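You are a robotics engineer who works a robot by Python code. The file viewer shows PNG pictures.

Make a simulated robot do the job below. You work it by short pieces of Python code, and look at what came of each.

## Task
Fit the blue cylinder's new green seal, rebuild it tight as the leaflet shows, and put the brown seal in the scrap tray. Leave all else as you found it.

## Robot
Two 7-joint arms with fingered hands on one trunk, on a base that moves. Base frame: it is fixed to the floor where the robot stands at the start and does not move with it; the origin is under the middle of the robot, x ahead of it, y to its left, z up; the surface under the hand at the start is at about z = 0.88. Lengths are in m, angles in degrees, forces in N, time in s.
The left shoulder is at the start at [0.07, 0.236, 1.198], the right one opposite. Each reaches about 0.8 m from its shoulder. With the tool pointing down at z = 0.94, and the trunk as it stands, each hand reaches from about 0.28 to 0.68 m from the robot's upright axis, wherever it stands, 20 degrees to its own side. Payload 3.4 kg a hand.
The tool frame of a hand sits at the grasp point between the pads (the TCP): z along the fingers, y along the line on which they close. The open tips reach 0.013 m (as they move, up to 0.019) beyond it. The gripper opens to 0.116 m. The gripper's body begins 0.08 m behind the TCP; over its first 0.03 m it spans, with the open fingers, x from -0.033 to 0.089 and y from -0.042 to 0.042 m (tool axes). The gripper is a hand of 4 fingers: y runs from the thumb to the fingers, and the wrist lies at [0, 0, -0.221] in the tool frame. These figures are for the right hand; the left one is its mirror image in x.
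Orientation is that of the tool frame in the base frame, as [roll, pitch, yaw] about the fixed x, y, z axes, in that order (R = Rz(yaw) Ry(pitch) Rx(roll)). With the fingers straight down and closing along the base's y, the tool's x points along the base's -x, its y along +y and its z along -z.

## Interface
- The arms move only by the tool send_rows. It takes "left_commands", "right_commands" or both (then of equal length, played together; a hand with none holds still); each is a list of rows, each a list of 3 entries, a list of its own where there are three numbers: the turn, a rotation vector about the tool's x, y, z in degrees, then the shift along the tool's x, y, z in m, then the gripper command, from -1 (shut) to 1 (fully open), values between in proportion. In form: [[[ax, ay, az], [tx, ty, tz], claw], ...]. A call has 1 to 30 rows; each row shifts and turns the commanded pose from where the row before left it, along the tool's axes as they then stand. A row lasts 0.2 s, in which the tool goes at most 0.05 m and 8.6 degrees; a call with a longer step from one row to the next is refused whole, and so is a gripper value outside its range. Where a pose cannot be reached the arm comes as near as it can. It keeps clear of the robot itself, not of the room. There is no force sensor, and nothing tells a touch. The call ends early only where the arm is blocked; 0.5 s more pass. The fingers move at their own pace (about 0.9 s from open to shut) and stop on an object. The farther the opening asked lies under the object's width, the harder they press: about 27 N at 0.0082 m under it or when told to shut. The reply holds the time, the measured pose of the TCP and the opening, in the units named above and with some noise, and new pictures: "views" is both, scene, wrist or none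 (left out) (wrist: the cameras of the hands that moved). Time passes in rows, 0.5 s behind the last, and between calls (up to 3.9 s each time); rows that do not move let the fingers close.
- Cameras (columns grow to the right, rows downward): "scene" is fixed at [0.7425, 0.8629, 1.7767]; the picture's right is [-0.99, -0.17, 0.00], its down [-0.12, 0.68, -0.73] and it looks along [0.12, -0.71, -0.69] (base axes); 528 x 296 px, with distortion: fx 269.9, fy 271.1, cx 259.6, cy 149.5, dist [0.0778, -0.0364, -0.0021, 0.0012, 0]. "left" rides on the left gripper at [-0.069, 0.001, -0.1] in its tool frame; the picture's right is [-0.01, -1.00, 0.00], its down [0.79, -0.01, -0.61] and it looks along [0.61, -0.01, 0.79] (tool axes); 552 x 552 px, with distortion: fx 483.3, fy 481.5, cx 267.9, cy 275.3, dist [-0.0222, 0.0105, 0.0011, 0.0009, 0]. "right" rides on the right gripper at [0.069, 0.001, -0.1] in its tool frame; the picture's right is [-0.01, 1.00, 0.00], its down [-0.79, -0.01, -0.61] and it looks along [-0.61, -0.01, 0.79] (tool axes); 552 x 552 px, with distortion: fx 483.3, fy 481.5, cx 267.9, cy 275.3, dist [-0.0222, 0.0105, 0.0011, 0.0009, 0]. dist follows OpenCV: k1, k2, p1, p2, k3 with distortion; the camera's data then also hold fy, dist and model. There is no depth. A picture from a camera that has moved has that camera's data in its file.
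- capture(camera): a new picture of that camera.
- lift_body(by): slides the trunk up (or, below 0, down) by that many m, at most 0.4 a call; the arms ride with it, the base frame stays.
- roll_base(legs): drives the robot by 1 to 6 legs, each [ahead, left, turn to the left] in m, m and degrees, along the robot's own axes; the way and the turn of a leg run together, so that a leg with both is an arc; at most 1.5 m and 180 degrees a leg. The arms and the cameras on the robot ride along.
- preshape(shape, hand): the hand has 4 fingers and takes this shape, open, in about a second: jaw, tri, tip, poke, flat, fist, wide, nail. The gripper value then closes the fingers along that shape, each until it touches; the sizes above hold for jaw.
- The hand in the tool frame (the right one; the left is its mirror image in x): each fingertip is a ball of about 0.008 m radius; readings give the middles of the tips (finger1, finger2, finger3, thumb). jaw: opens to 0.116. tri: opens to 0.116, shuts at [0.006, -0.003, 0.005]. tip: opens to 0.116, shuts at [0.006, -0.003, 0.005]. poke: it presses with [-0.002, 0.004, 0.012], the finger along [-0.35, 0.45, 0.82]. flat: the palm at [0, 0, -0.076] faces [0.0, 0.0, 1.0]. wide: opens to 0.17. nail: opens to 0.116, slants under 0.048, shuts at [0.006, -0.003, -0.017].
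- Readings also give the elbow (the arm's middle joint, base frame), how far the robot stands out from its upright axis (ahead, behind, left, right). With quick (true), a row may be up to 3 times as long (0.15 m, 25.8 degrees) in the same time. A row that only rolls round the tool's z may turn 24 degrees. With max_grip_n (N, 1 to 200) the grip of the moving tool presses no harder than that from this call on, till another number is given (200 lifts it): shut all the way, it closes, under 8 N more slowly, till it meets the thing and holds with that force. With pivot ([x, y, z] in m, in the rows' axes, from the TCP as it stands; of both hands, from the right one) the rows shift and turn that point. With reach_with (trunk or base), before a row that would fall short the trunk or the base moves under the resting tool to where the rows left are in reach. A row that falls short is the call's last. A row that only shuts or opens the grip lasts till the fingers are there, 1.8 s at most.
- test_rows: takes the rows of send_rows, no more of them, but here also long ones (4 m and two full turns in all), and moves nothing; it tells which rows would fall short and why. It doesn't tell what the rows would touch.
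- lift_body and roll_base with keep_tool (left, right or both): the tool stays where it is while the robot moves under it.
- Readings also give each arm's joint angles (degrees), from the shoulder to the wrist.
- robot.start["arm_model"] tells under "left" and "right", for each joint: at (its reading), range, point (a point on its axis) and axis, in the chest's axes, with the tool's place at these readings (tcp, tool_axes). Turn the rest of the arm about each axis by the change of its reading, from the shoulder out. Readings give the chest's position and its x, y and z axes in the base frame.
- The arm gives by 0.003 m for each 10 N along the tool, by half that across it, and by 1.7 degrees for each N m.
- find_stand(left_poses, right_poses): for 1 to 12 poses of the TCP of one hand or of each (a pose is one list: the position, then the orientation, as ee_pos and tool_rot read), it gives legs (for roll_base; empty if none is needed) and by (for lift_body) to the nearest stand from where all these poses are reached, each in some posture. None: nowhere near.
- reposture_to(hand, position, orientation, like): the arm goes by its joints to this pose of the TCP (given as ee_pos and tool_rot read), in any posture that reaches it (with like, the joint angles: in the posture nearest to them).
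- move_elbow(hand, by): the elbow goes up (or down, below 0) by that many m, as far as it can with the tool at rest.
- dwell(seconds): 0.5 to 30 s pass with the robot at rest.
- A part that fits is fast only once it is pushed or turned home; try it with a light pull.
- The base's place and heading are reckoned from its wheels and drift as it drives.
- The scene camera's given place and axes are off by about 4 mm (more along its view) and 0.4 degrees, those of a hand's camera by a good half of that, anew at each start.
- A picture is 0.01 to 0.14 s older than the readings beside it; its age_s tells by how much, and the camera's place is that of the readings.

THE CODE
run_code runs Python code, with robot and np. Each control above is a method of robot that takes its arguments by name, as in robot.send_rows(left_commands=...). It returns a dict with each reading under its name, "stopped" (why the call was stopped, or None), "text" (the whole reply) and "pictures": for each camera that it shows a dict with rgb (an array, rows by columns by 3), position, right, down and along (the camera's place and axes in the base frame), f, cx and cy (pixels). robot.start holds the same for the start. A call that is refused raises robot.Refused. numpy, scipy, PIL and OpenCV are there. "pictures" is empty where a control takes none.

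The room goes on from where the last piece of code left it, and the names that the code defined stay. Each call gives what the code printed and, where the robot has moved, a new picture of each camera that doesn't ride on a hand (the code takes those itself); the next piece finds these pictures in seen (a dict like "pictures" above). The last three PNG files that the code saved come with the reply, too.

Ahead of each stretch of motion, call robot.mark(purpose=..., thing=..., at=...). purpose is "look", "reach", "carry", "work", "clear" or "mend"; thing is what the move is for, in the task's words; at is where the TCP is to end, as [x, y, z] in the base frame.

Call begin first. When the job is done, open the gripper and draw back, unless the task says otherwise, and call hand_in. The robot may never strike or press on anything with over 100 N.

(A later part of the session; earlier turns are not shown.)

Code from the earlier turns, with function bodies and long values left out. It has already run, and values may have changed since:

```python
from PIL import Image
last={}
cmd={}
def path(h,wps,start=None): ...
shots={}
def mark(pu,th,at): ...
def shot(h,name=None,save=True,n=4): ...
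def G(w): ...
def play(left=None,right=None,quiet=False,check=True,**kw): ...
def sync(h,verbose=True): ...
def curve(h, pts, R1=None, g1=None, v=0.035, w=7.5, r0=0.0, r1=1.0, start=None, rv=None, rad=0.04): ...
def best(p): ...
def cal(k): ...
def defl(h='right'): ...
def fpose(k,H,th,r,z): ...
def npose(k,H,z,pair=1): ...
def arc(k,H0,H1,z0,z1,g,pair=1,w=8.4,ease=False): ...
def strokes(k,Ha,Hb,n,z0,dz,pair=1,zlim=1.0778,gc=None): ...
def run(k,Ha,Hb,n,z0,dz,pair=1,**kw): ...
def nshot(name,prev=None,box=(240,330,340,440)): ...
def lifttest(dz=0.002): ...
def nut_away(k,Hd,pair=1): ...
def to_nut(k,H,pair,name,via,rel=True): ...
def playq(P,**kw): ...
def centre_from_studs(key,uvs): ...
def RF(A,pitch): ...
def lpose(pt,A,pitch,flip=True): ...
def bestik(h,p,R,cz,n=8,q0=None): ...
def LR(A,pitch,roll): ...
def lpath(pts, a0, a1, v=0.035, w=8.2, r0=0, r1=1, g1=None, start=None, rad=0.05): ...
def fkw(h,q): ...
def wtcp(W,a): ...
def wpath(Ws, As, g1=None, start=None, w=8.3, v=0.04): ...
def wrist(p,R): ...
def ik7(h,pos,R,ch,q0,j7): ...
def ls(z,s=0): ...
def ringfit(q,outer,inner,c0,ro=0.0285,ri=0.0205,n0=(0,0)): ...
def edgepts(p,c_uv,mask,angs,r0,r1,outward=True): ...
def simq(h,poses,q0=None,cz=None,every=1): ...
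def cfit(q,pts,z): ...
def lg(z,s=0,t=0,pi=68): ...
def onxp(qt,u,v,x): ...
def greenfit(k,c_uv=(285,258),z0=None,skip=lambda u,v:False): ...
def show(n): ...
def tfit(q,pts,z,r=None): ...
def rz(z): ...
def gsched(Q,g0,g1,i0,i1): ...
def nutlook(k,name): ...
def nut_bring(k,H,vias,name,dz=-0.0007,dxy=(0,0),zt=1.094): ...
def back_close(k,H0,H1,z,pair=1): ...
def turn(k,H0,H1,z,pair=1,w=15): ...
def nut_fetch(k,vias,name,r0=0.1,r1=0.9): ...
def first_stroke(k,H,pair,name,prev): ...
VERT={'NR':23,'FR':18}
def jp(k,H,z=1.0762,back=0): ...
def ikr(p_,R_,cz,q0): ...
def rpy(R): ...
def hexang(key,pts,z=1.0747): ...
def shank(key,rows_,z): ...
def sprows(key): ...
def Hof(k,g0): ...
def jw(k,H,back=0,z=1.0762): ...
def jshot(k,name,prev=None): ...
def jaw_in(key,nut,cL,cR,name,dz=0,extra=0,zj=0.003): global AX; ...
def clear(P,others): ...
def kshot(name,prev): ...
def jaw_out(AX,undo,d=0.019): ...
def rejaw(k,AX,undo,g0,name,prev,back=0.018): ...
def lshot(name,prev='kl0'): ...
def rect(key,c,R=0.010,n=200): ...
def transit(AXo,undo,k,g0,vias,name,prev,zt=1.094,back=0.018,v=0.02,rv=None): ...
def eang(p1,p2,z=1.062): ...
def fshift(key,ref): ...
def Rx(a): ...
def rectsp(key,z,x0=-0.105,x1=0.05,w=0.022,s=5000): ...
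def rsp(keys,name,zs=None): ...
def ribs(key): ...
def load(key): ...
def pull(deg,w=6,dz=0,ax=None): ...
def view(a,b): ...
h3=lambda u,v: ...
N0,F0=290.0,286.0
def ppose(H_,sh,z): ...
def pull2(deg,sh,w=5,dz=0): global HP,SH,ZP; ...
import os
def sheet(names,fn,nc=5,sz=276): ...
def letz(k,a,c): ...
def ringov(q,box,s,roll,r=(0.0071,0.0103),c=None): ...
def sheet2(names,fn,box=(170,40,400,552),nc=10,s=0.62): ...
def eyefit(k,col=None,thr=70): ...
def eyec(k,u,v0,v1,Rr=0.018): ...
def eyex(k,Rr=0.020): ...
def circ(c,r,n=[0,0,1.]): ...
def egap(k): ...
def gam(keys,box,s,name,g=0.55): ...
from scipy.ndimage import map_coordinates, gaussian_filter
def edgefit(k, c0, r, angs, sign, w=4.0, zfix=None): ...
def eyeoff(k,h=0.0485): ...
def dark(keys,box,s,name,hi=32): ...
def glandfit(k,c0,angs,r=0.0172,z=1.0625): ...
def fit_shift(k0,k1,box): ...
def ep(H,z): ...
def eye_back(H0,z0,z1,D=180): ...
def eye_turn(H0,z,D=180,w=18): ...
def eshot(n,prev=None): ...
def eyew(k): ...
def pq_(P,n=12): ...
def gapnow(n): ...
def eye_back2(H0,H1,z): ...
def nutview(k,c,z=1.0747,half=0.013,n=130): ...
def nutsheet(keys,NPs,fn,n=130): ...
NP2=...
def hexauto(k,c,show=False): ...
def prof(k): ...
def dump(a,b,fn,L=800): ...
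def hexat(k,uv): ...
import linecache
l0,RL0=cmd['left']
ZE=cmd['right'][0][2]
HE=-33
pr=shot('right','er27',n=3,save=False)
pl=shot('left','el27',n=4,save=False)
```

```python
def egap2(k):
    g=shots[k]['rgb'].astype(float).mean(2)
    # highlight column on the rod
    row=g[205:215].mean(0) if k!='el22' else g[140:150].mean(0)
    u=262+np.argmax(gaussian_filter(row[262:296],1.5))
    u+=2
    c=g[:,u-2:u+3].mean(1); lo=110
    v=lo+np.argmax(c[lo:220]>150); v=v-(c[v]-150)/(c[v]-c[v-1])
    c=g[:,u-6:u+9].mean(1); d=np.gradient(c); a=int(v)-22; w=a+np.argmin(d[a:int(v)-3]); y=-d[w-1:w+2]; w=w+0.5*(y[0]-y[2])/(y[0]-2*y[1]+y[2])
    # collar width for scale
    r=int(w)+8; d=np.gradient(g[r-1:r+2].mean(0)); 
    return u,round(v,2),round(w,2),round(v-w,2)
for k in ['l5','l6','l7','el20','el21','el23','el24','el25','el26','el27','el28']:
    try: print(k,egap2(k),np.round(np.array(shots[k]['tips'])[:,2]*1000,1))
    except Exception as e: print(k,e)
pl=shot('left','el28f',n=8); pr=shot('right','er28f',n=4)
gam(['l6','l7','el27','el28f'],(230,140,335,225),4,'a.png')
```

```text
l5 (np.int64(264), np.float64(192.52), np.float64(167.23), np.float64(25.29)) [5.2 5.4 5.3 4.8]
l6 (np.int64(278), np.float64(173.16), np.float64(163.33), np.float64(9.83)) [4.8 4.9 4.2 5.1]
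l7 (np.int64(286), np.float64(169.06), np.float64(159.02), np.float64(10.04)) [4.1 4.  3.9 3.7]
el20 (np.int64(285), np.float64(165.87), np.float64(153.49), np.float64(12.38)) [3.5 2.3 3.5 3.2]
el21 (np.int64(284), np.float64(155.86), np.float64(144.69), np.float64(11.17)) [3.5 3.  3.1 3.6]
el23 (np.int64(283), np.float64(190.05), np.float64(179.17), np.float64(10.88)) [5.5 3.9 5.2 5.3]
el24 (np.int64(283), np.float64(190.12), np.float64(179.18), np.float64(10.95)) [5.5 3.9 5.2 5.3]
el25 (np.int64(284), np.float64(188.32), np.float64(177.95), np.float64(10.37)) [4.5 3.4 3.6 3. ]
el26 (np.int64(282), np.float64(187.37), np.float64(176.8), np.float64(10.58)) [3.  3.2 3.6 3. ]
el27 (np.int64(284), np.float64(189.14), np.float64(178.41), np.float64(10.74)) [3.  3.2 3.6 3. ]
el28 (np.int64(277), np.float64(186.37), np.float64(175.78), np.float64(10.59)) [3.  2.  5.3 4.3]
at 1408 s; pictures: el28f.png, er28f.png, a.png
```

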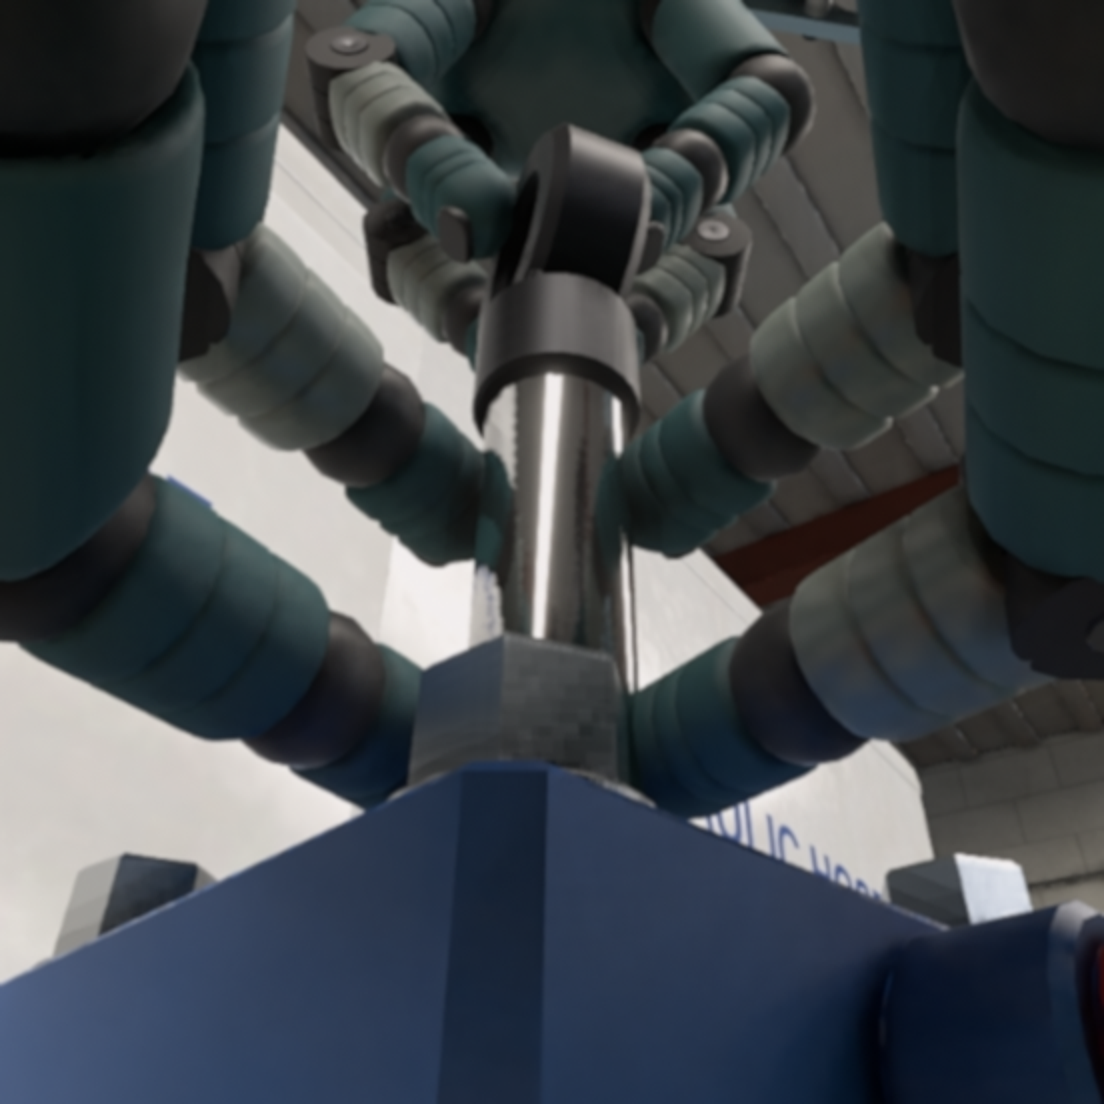

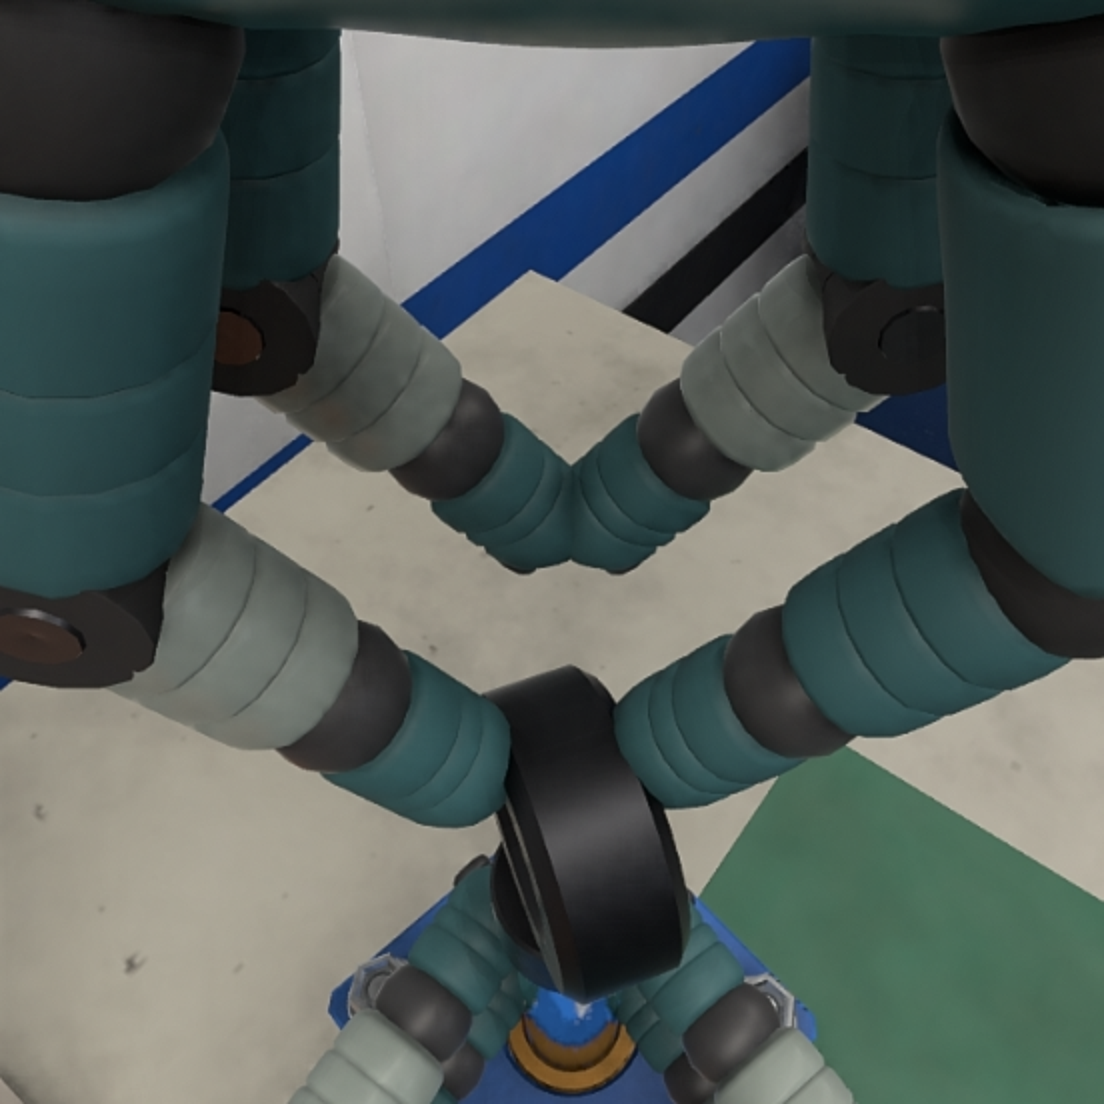

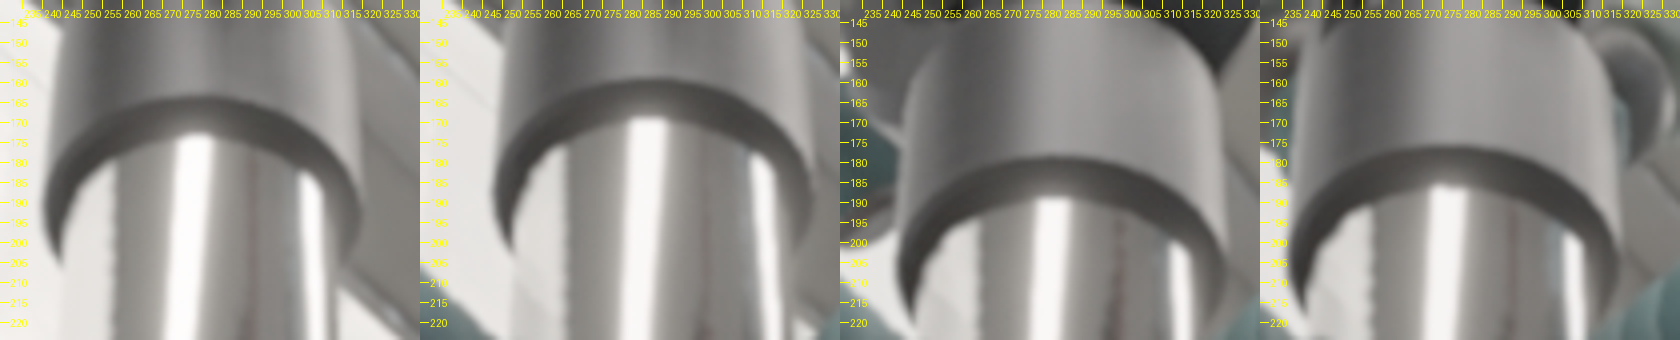

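```python
l0,RL0=cmd['left']
P=eye_turn(-75,ZE,D=30,w=6); PL=[(l0+min(1,(i+1)/4)*RL0@np.array([0,0,0.0008]),RL0,-1.0) for i in range(len(P))]
play(right=P,left=PL,max_grip_n=200,quiet=True)
pl=shot('left','el29',n=6,save=False); pl['aim']=cmd['left']; pr=shot('right','er29',n=3,save=False); pr['aim']=cmd['right']
defl(); defl('left'); print(egap2('el29'))
gam(['el28','el29'],(215,30,355,300),3,'a.png'); gam(['er28','er29'],(220,280,360,550),3,'b.png',g=0.6)
Image.fromarray(np.hstack([np.array(Image.open(f)) for f in ('a.png','b.png')])).save('a.png'); os.remove('b.png')
```

```text
tool-frame err mm [-1.  -0.4  2. ] deg [-0.1  0.1 -0.5] tips y [13.7, 4.7, -3.3, -11.9] z [4.0, 4.0, 4.0, 3.4]
  tool-frame err mm [-0.9  3.4  6. ] deg [-0.7 -0.1 -0. ] tips y [9.9, 9.6, -15.0, -16.3] z [1.5, 0.8, 3.8, 4.3]
(np.int64(272), np.float64(172.44), np.float64(161.58), np.float64(10.86))
at 1410 s; pictures: scene, a.png
```

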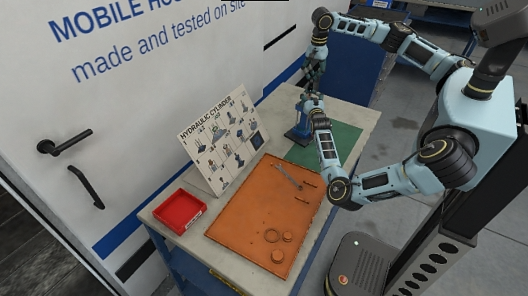

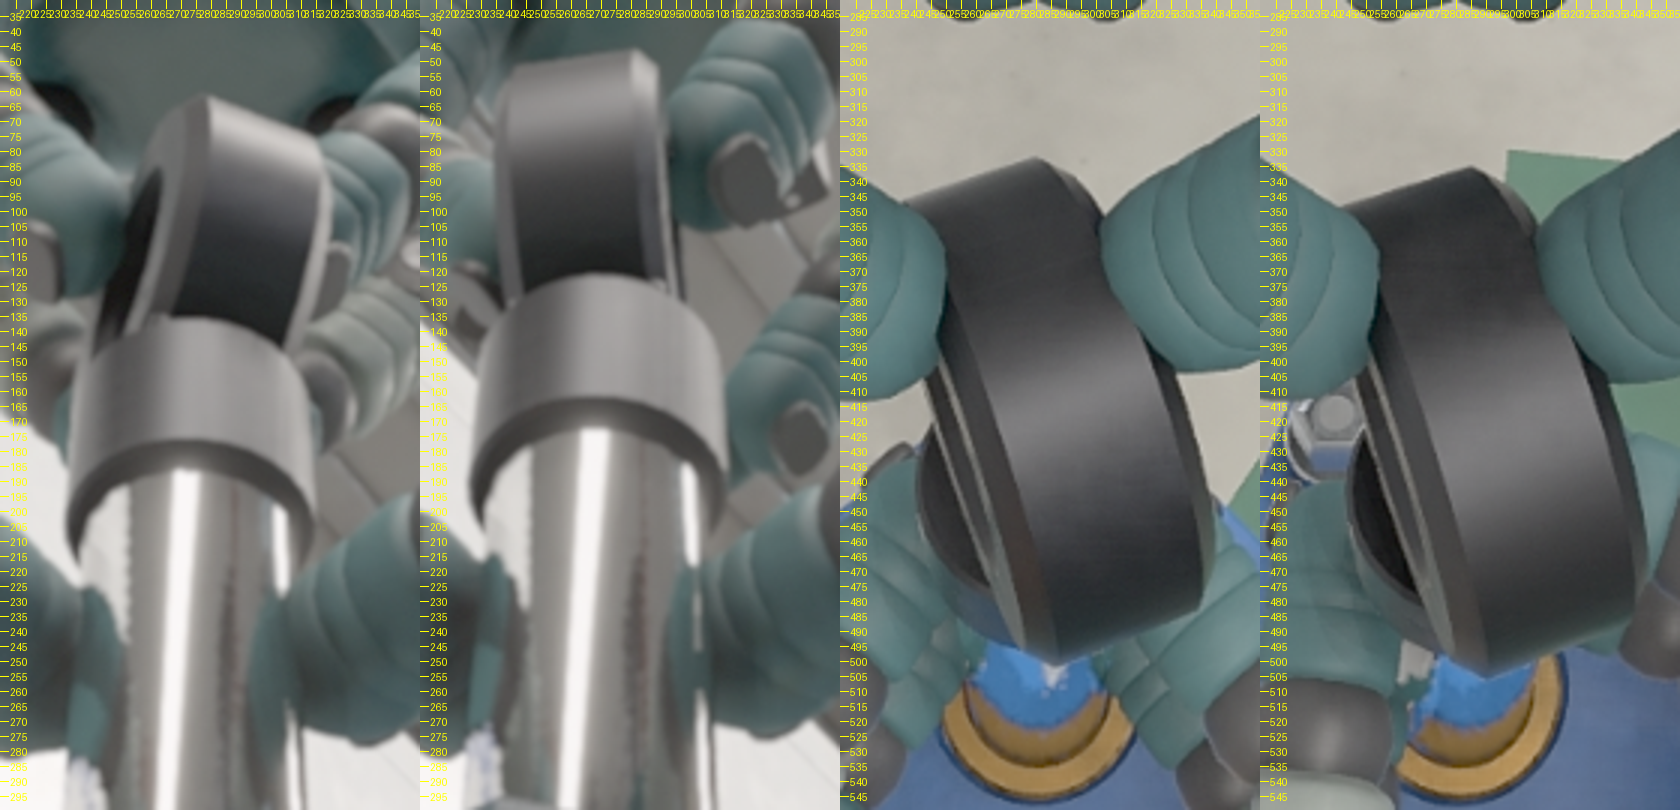

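```python
from scipy.optimize import least_squares
from scipy.ndimage import gaussian_filter, map_coordinates
def gapfit(k,show=False,gamma=2.2):
    p=shots[k]; g=((p['rgb']/255.)**gamma).mean(2); g1=p['rgb'].astype(float).mean(2)
    u0,v0,w0,_=egap2(k); f=482.4; cx,cy=551-267.9,551-275.3
    el=np.radians(37.7)
    def pj(X):  # X: right, forward, up relative to camera
        al=X[...,1]*np.cos(el)+X[...,2]*np.sin(el); up=-X[...,1]*np.sin(el)+X[...,2]*np.cos(el)
        return np.stack([cx+f*X[...,0]/al,cy-f*up/al],-1)
    def circ(x,y,z,r,th): return pj(np.stack([x+r*np.sin(th),y-r*np.cos(th),z+0*th],-1))
    # collar side edges give the distance
    rows=np.arange(int(w0)-8,int(w0)+16); L=[];Rr=[]
    gs=gaussian_filter(g1,0.6)
    def sub(d,i): y=d[i-1:i+2]; return i+0.5*(y[0]-y[2])/(y[0]-2*y[1]+y[2])
    E1=[];E2=[]
    for u in range(u0-22,u0+27):
        du=(u-(u0+2)); off=du**2/75.
        c=gaussian_filter(g[:,u-1:u+2].mean(1),0.6); d=np.gradient(c)
        a=int(w0+off)-4; i=a+np.argmin(d[a:a+9]); E1.append((u,sub(-d,i)))
        a=int(v0+off*1.15)-4; i=a+np.argmax(d[a:a+9]); E2.append((u,sub(d,i),c[i+4]))
    E1=np.array(E1);E2=np.array(E2)
    def poly(E,m=None):
        m=np.ones(len(E),bool) if m is None else m
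        for _ in range(4):
            co=np.polyfit(E[m,0]-u0,E[m,1],2); r=E[:,1]-np.polyval(co,E[:,0]-u0); m=m&(abs(r)<max(0.35,2*r[m].std()))
        um=-co[1]/2/co[0]; return um+u0,np.polyval(co,um),co[0]
    a=poly(E1); b=poly(E2,E2[:,2]<0.5)
    row=int(a[1])+14; dl=np.gradient(gs[row-2:row+3].mean(0)); ul=int(a[0])-46; ul=sub(-dl,ul+np.argmin(dl[ul:ul+12]))
    wd=2*(a[0]-ul)
    # heights
    def ang(v): return el+np.arctan((cy-v)/f)
    rc,rr=0.0130,0.0105
    depth=f*2*rc/wd; e=ang(a[1]+24); D=depth/np.cos(e-el)*np.cos(e)
    gap=(D-rc)*np.tan(ang(a[1]))-(D-rr)*np.tan(ang(b[1]))
    return 'u %.1f w %.2f v %.2f diff %.2f width %.1f D %.4f gap %.2f'%(a[0],a[1],b[1],b[1]-a[1],wd,D,gap*1000)
for k in ['l6','l7','l8','l9','l10','el16','el17','el18','el19','el20','el21a','el21','el23','el24','el25','el26','el27','el28','el28f','el29']:
    try: print(k,gapfit(k))
    except Exception as e: print(k,e)
```

```text
l6 u 279.0 w 162.88 v 173.91 diff 11.03 width 75.0 D 0.1134 gap 2.41
l7 u 287.5 w 158.59 v 169.71 diff 11.12 width 77.0 D 0.1097 gap 2.29
l8 u 289.7 w 157.26 v 168.82 diff 11.56 width 77.6 D 0.1086 gap 2.45
l9 u 289.5 w 155.51 v 168.06 diff 12.55 width 76.6 D 0.1096 gap 3.00
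l10 u 286.5 w 153.72 v 166.46 diff 12.74 width 76.9 D 0.1088 gap 3.06
el16 u 286.2 w 149.92 v 168.87 diff 18.95 width 87.9 D 0.0945 gap 4.73
el17 u 285.7 w 150.52 v 168.16 diff 17.64 width 87.7 D 0.0948 gap 4.21
el18 u 286.4 w 150.89 v 167.05 diff 16.16 width 88.0 D 0.0946 gap 3.59
el19 u 286.7 w 152.58 v 167.35 diff 14.77 width 83.8 D 0.0996 gap 3.37
el20 u 285.9 w 152.83 v 166.30 diff 13.46 width 81.2 D 0.1028 gap 3.02
el21a u 284.5 w 151.89 v 165.44 diff 13.55 width 79.5 D 0.1049 gap 3.20
el21 u 285.1 w 144.04 v 156.37 diff 12.32 width 93.3 D 0.0880 gap 1.64
el23 u 283.6 w 178.72 v 190.33 diff 11.61 width 78.8 D 0.1112 gap 2.43
el24 u 283.7 w 178.73 v 190.33 diff 11.60 width 79.1 D 0.1108 gap 2.40
el25 u 284.1 w 177.39 v 189.02 diff 11.63 width 78.5 D 0.1114 gap 2.46
el26 u 282.5 w 176.15 v 187.79 diff 11.63 width 79.0 D 0.1104 gap 2.42
el27 u 284.0 w 177.83 v 189.49 diff 11.66 width 73.5 D 0.1190 gap 2.87
el28 u 277.1 w 175.12 v 186.63 diff 11.51 width 79.5 D 0.1096 gap 2.33
el28f u 277.1 w 175.13 v 186.62 diff 11.49 width 79.5 D 0.1095 gap 2.31
el29 u 272.8 w 160.90 v 172.89 diff 11.99 width 81.1 D 0.1046 gap 2.39
at 1410 s; pictures: none, as the robot has not moved
```

```python
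l0,RL0=cmd['left']; r0,RR0=cmd['right']
lb=l0+RL0@np.array([0,0,-0.075])+[0,0,0.004]
mark('clear','piston rod',lb)
PL=[(l0,RL0,G(0.018)),(l0,RL0,G(0.034)),(l0,RL0,G(0.042))]
PL+=path('left',[dict(p=lb,v=0.022)],start=PL[-1])
PR=[(r0,RR0,-1.0)]*2+eye_turn(-105,ZE,D=17,w=6)
play(left=PL,right=PR,max_grip_n=200,quiet=True); defl(); defl('left')
pl=shot('left','el30',n=4); pl['aim']=cmd['left']; pr=shot('right','er30',n=4); pr['aim']=cmd['right']
```

```text
tool-frame err mm [-1.7  0.2  1. ] deg [ 0.2 -0.3  0. ] tips y [12.8, 4.7, -3.3, -13.3] z [3.9, 4.0, 4.0, 3.4]
  tool-frame err mm [-0.6 -0.4  0.6] deg [-0.1 -0.1  0. ] tips y [27.5, 27.5, -28.9, -28.2] z [3.7, 5.3, 4.3, 5.1]
at 1413 s; pictures: scene, el30.png, er30.png
```

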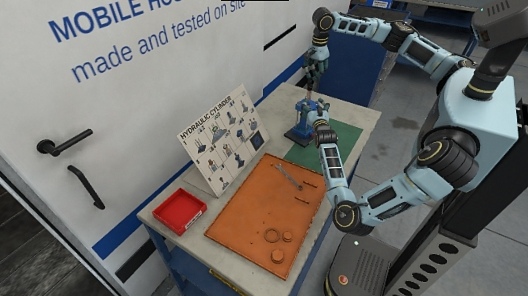

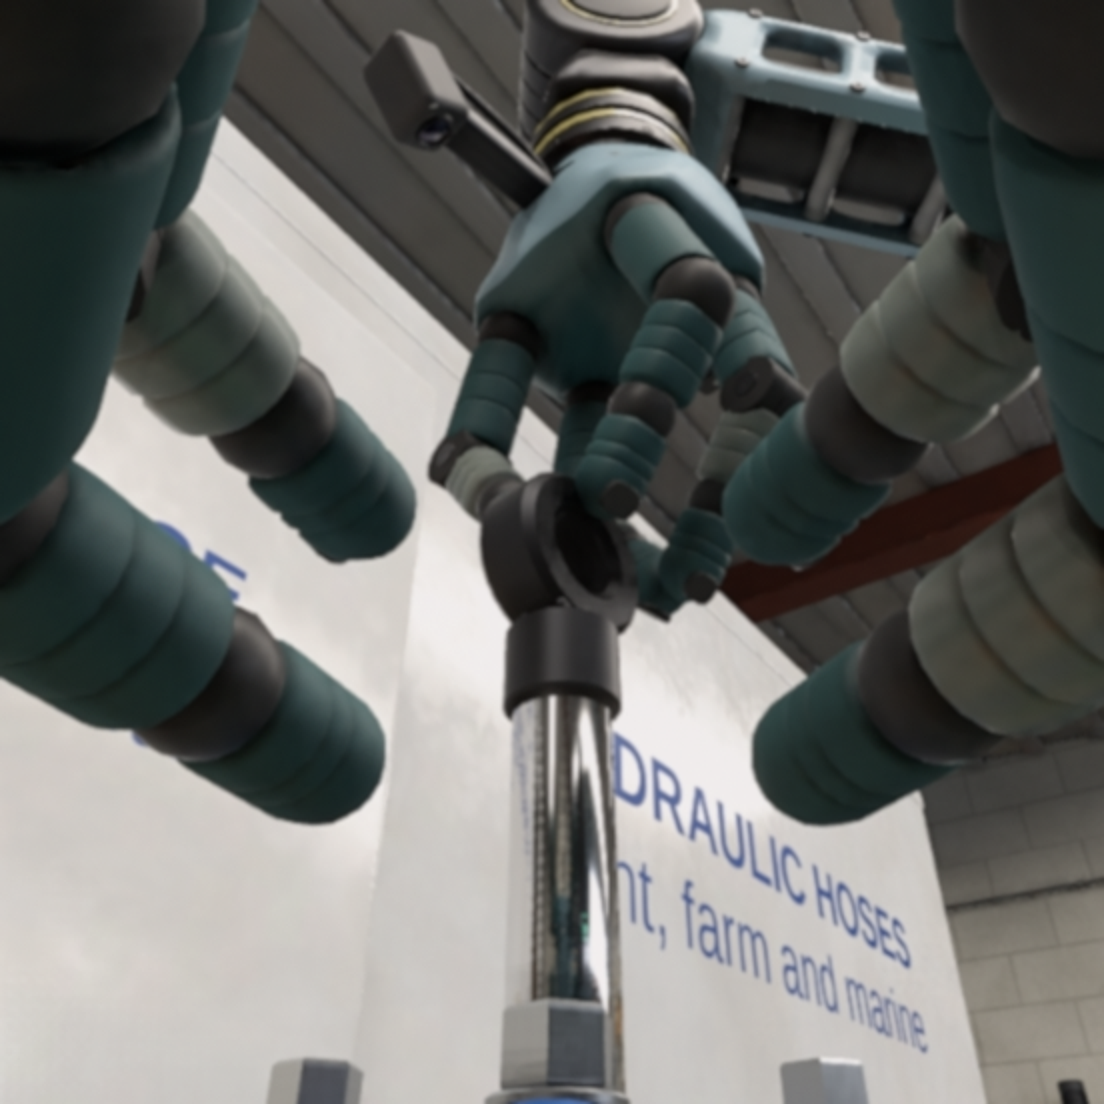

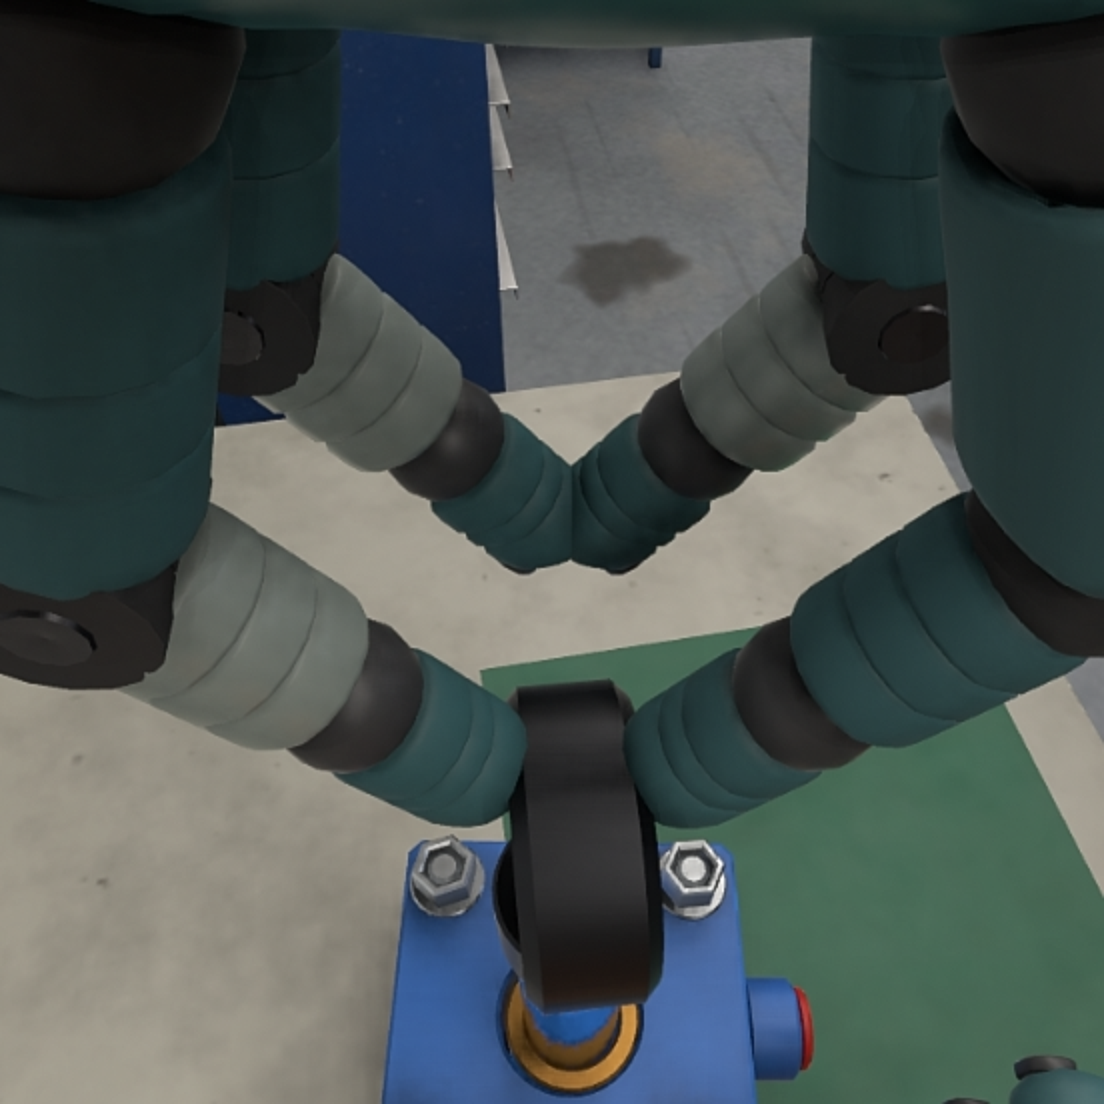

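```python
t,R=best(shots['er30']); c=eyec('er30',289,341,503,0.02); print((c*1000).round(1),(t+R@c).round(4),t.round(4))
print({nm:hexauto('er30',NP2[nm]) for nm in NP2})
```

```text
[20.7 -0.  22.5] [ 0.7059 -0.1941  1.175 ] [ 0.6951 -0.2116  1.1975]
{'NL': None, 'NR': (np.float64(33.0), np.float64(0.38)), 'FR': (np.float64(45.8), np.float64(0.43)), 'FL': None}
at 1413 s; pictures: none, as the robot has not moved
```

```python
p1,R1=ep(-125,ZE-0.041); p2,_=ep(-125,ZE-0.0485)
mark('work','piston rod: push it back in',p2)
play(right=path('right',[dict(p=p1,R=R1,v=0.012),dict(p=p2,n=2,ease=False)]),max_grip_n=200,quiet=True); defl()
pl=shot('left','el31',n=4); pl['aim']=cmd['left']; pr=shot('right','er31',n=4); pr['aim']=cmd['right']
print({nm:hexauto('er31',NP2[nm]) for nm in NP2})
```

```text
tool-frame err mm [-1.7  0.2 -3.2] deg [ 0.1  0.3 -0.1] tips y [12.8, 4.7, -3.3, -12.0] z [3.9, 4.0, 4.0, 2.7]
{'NL': None, 'NR': (np.float64(8.1), np.float64(0.08)), 'FR': (np.float64(47.5), np.float64(0.14)), 'FL': None}
at 1415 s; pictures: scene, el31.png, er31.png
```

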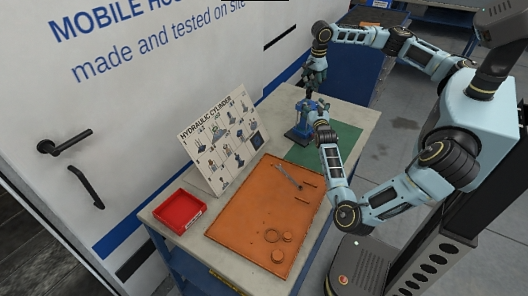

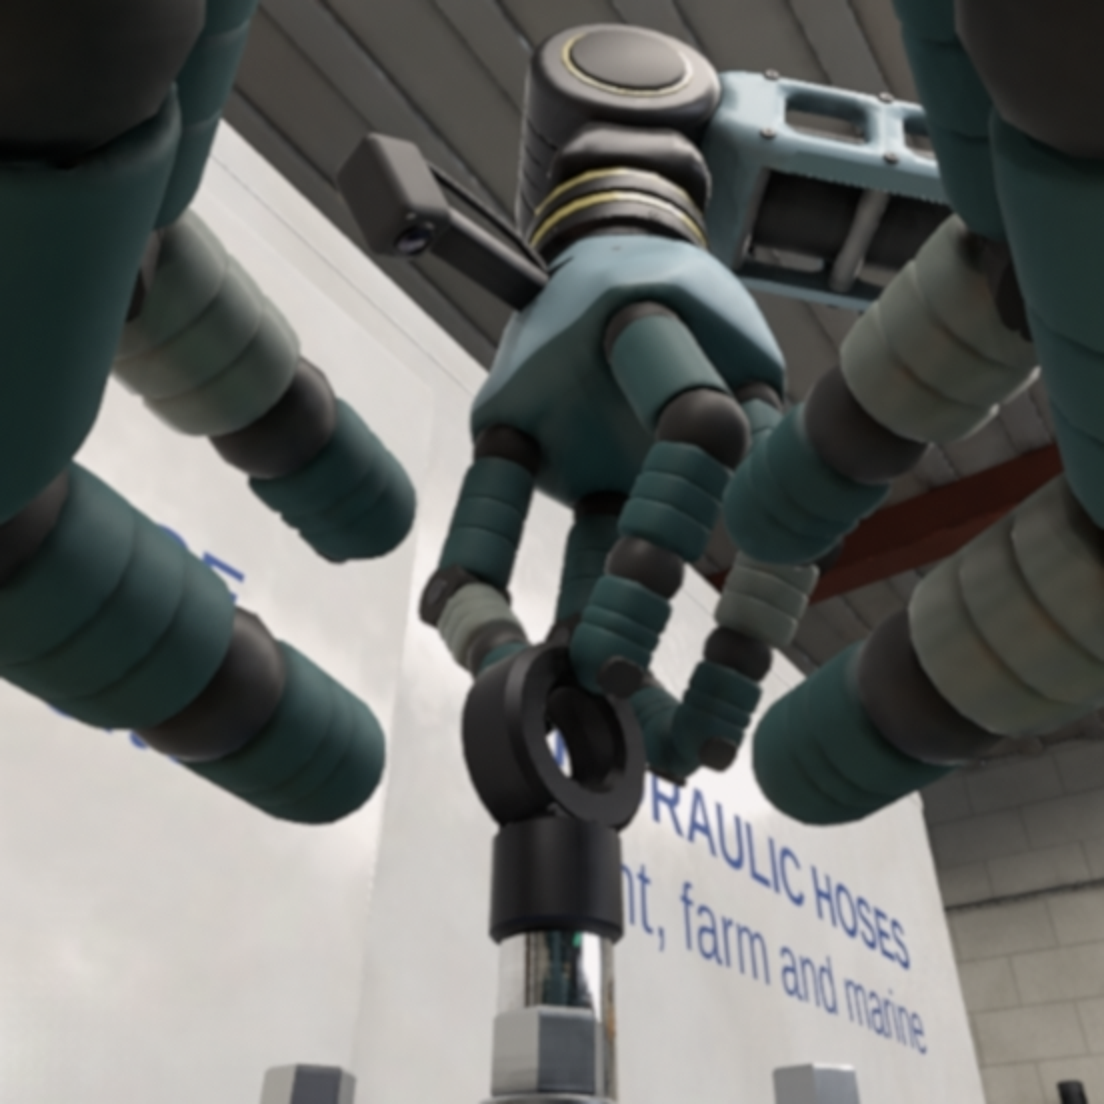

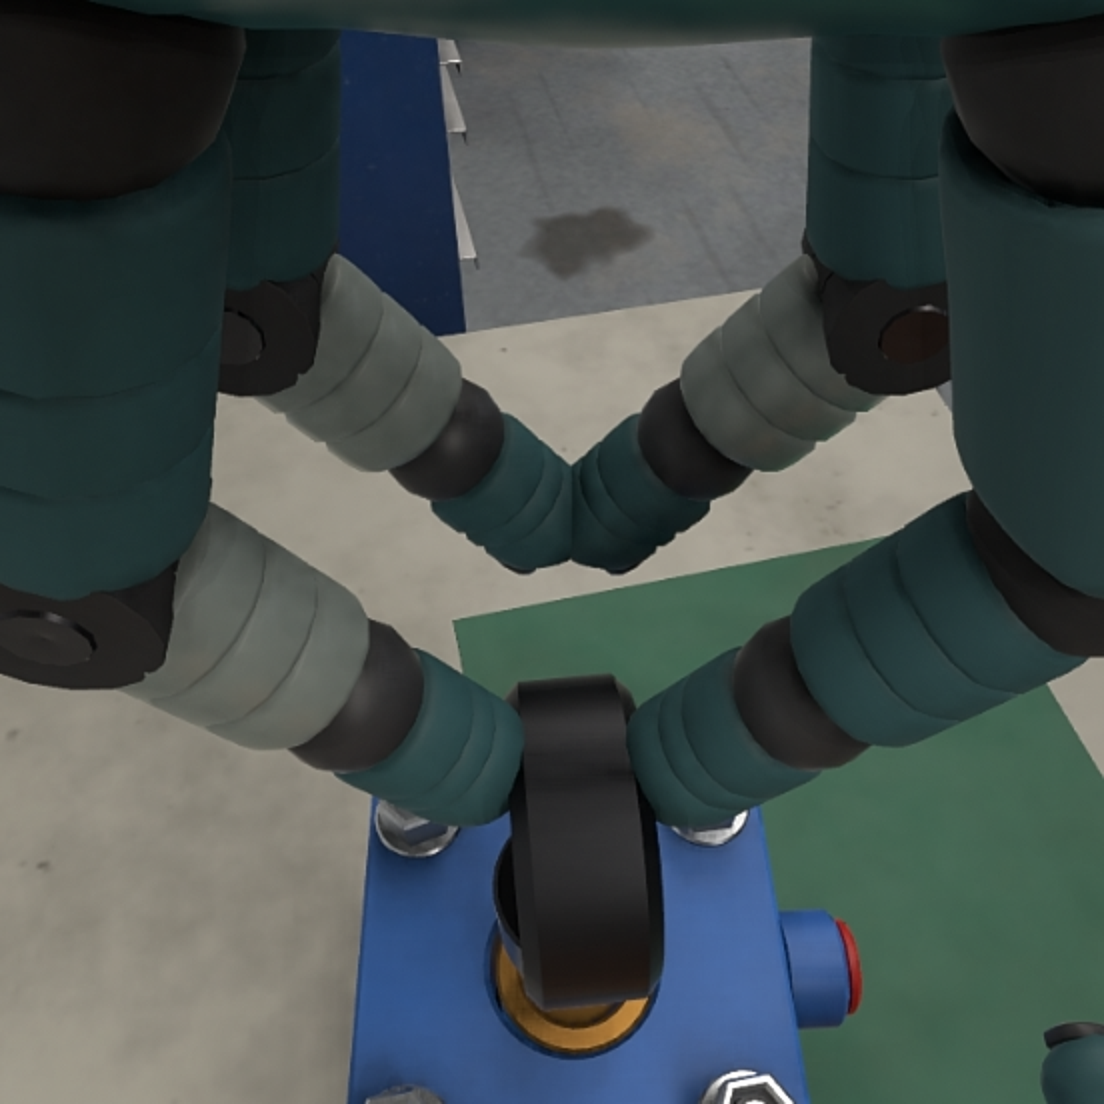

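```python
r0,RR0=cmd['right']
up=np.array([0.688,-0.215,1.235])
mark('clear','rod eye',up)
P=[(r0+[0,0,0.002],RR0,G(0.02)),(r0+[0,0,0.004],RR0,G(0.036))]
P+=curve('right',[r0+[0,0,0.04],up],g1=G(0.04),v=0.025,start=P[-1])
play(right=P,max_grip_n=200,quiet=True); sync('right')
pl=shot('left','el32',n=6); pl['aim']=cmd['left']; pr=shot('right','er32',n=6); pr['aim']=cmd['right']
print({nm:hexauto('er32',NP2[nm]) for nm in NP2})
```

```text
sync right drift [-0.2 -0.9 -0.6] [ 0.    0.   -0.02] meas-aim [ 0.1  0.4 -0.8]
{'NL': None, 'NR': (np.float64(32.5), np.float64(0.49)), 'FR': (np.float64(44.7), np.float64(0.37)), 'FL': None}
at 1418 s; pictures: scene, el32.png, er32.png
```

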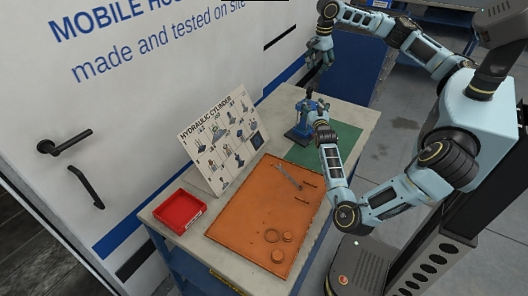

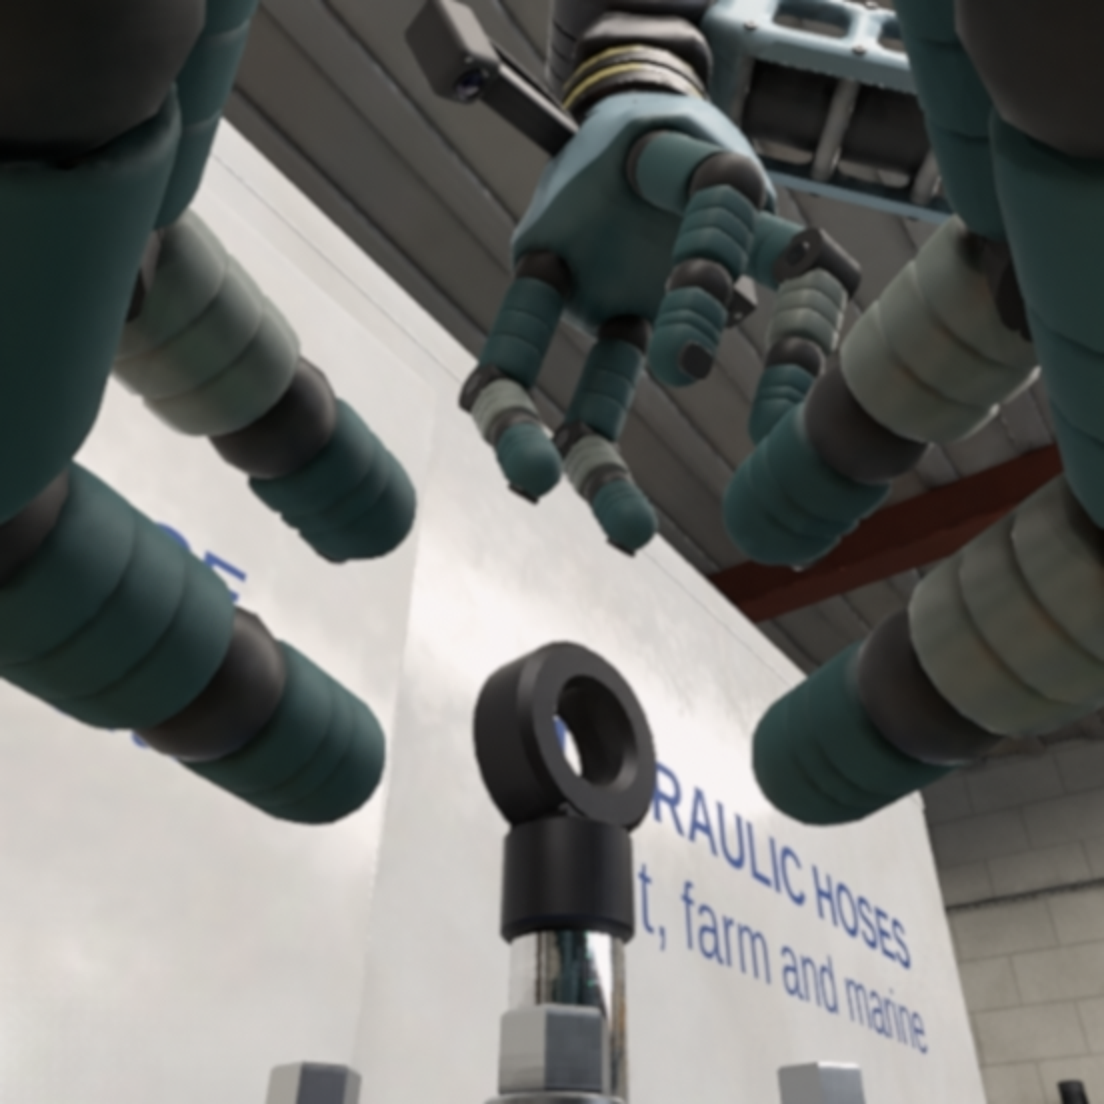

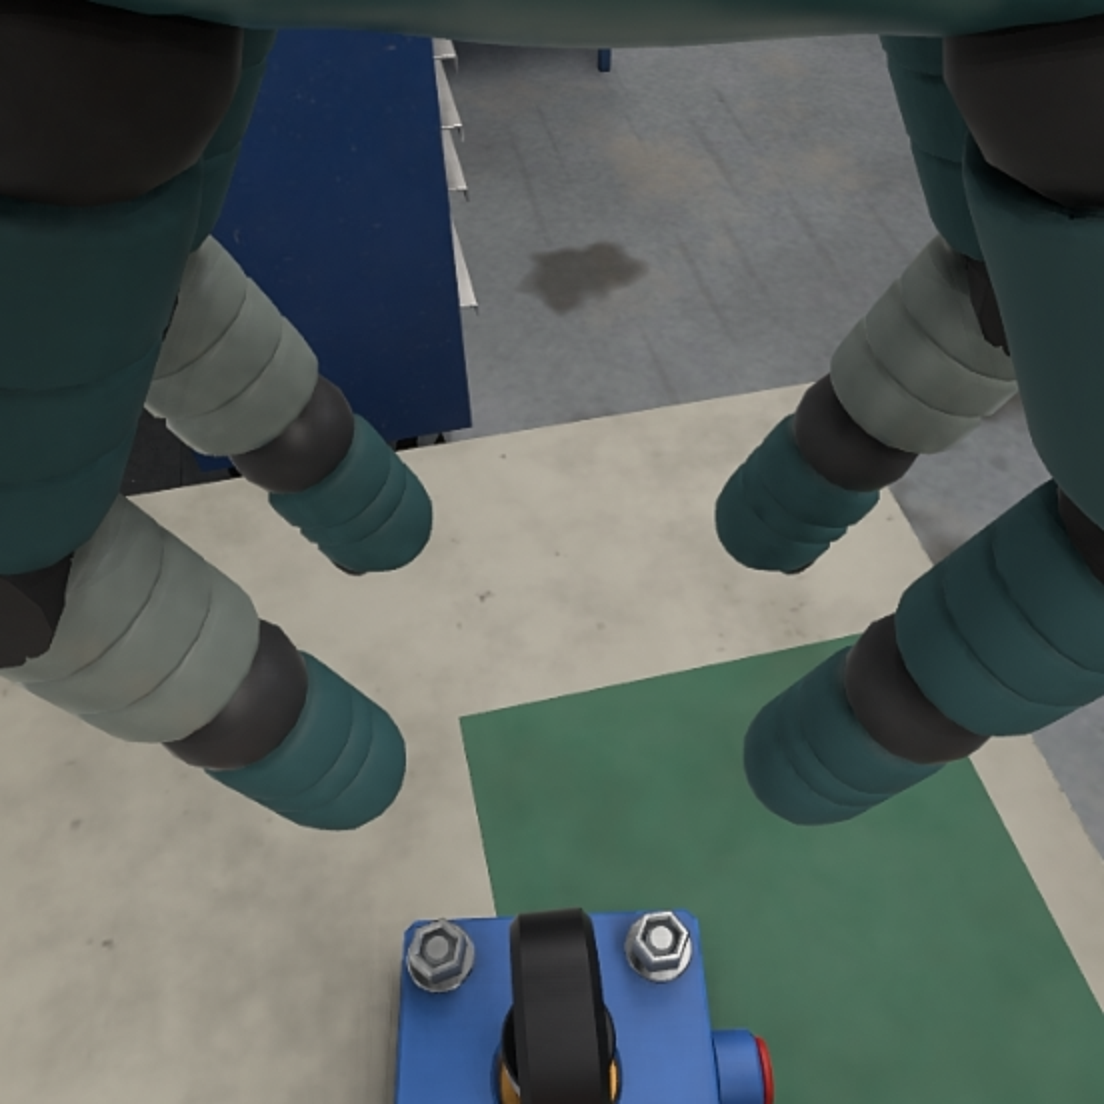

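```python
print('VERT',VERT,'N0,F0',N0,F0)
def dump2(a,b,fn,L=1400):
    out=[]
    for n in range(a,b+1):
        if 'code%d'%n in linecache.cache:
            s=''.join(linecache.cache['code%d'%n][2]).strip(); out.append('##%d\n'%n+s[:L])
    txt='\n'.join(out); print(fn,len(txt)); open(fn,'w').write(txt)
dump2(324,352,'h1.txt',700); dump2(353,380,'h2.txt',700); dump2(381,406,'h3.txt',800); dump2(407,440,'h4.txt',700)
import os; print(os.getcwd())
```

```text
VERT {'NR': 6.2, 'FR': 29.8, 'NL': 17.8, 'FL': 14.7} N0,F0 290.0 286.0
h1.txt 11417
h2.txt 9782
h3.txt 12125
h4.txt 14999
/workdir/runs/start0
at 1418 s; pictures: none, as the robot has not moved
```

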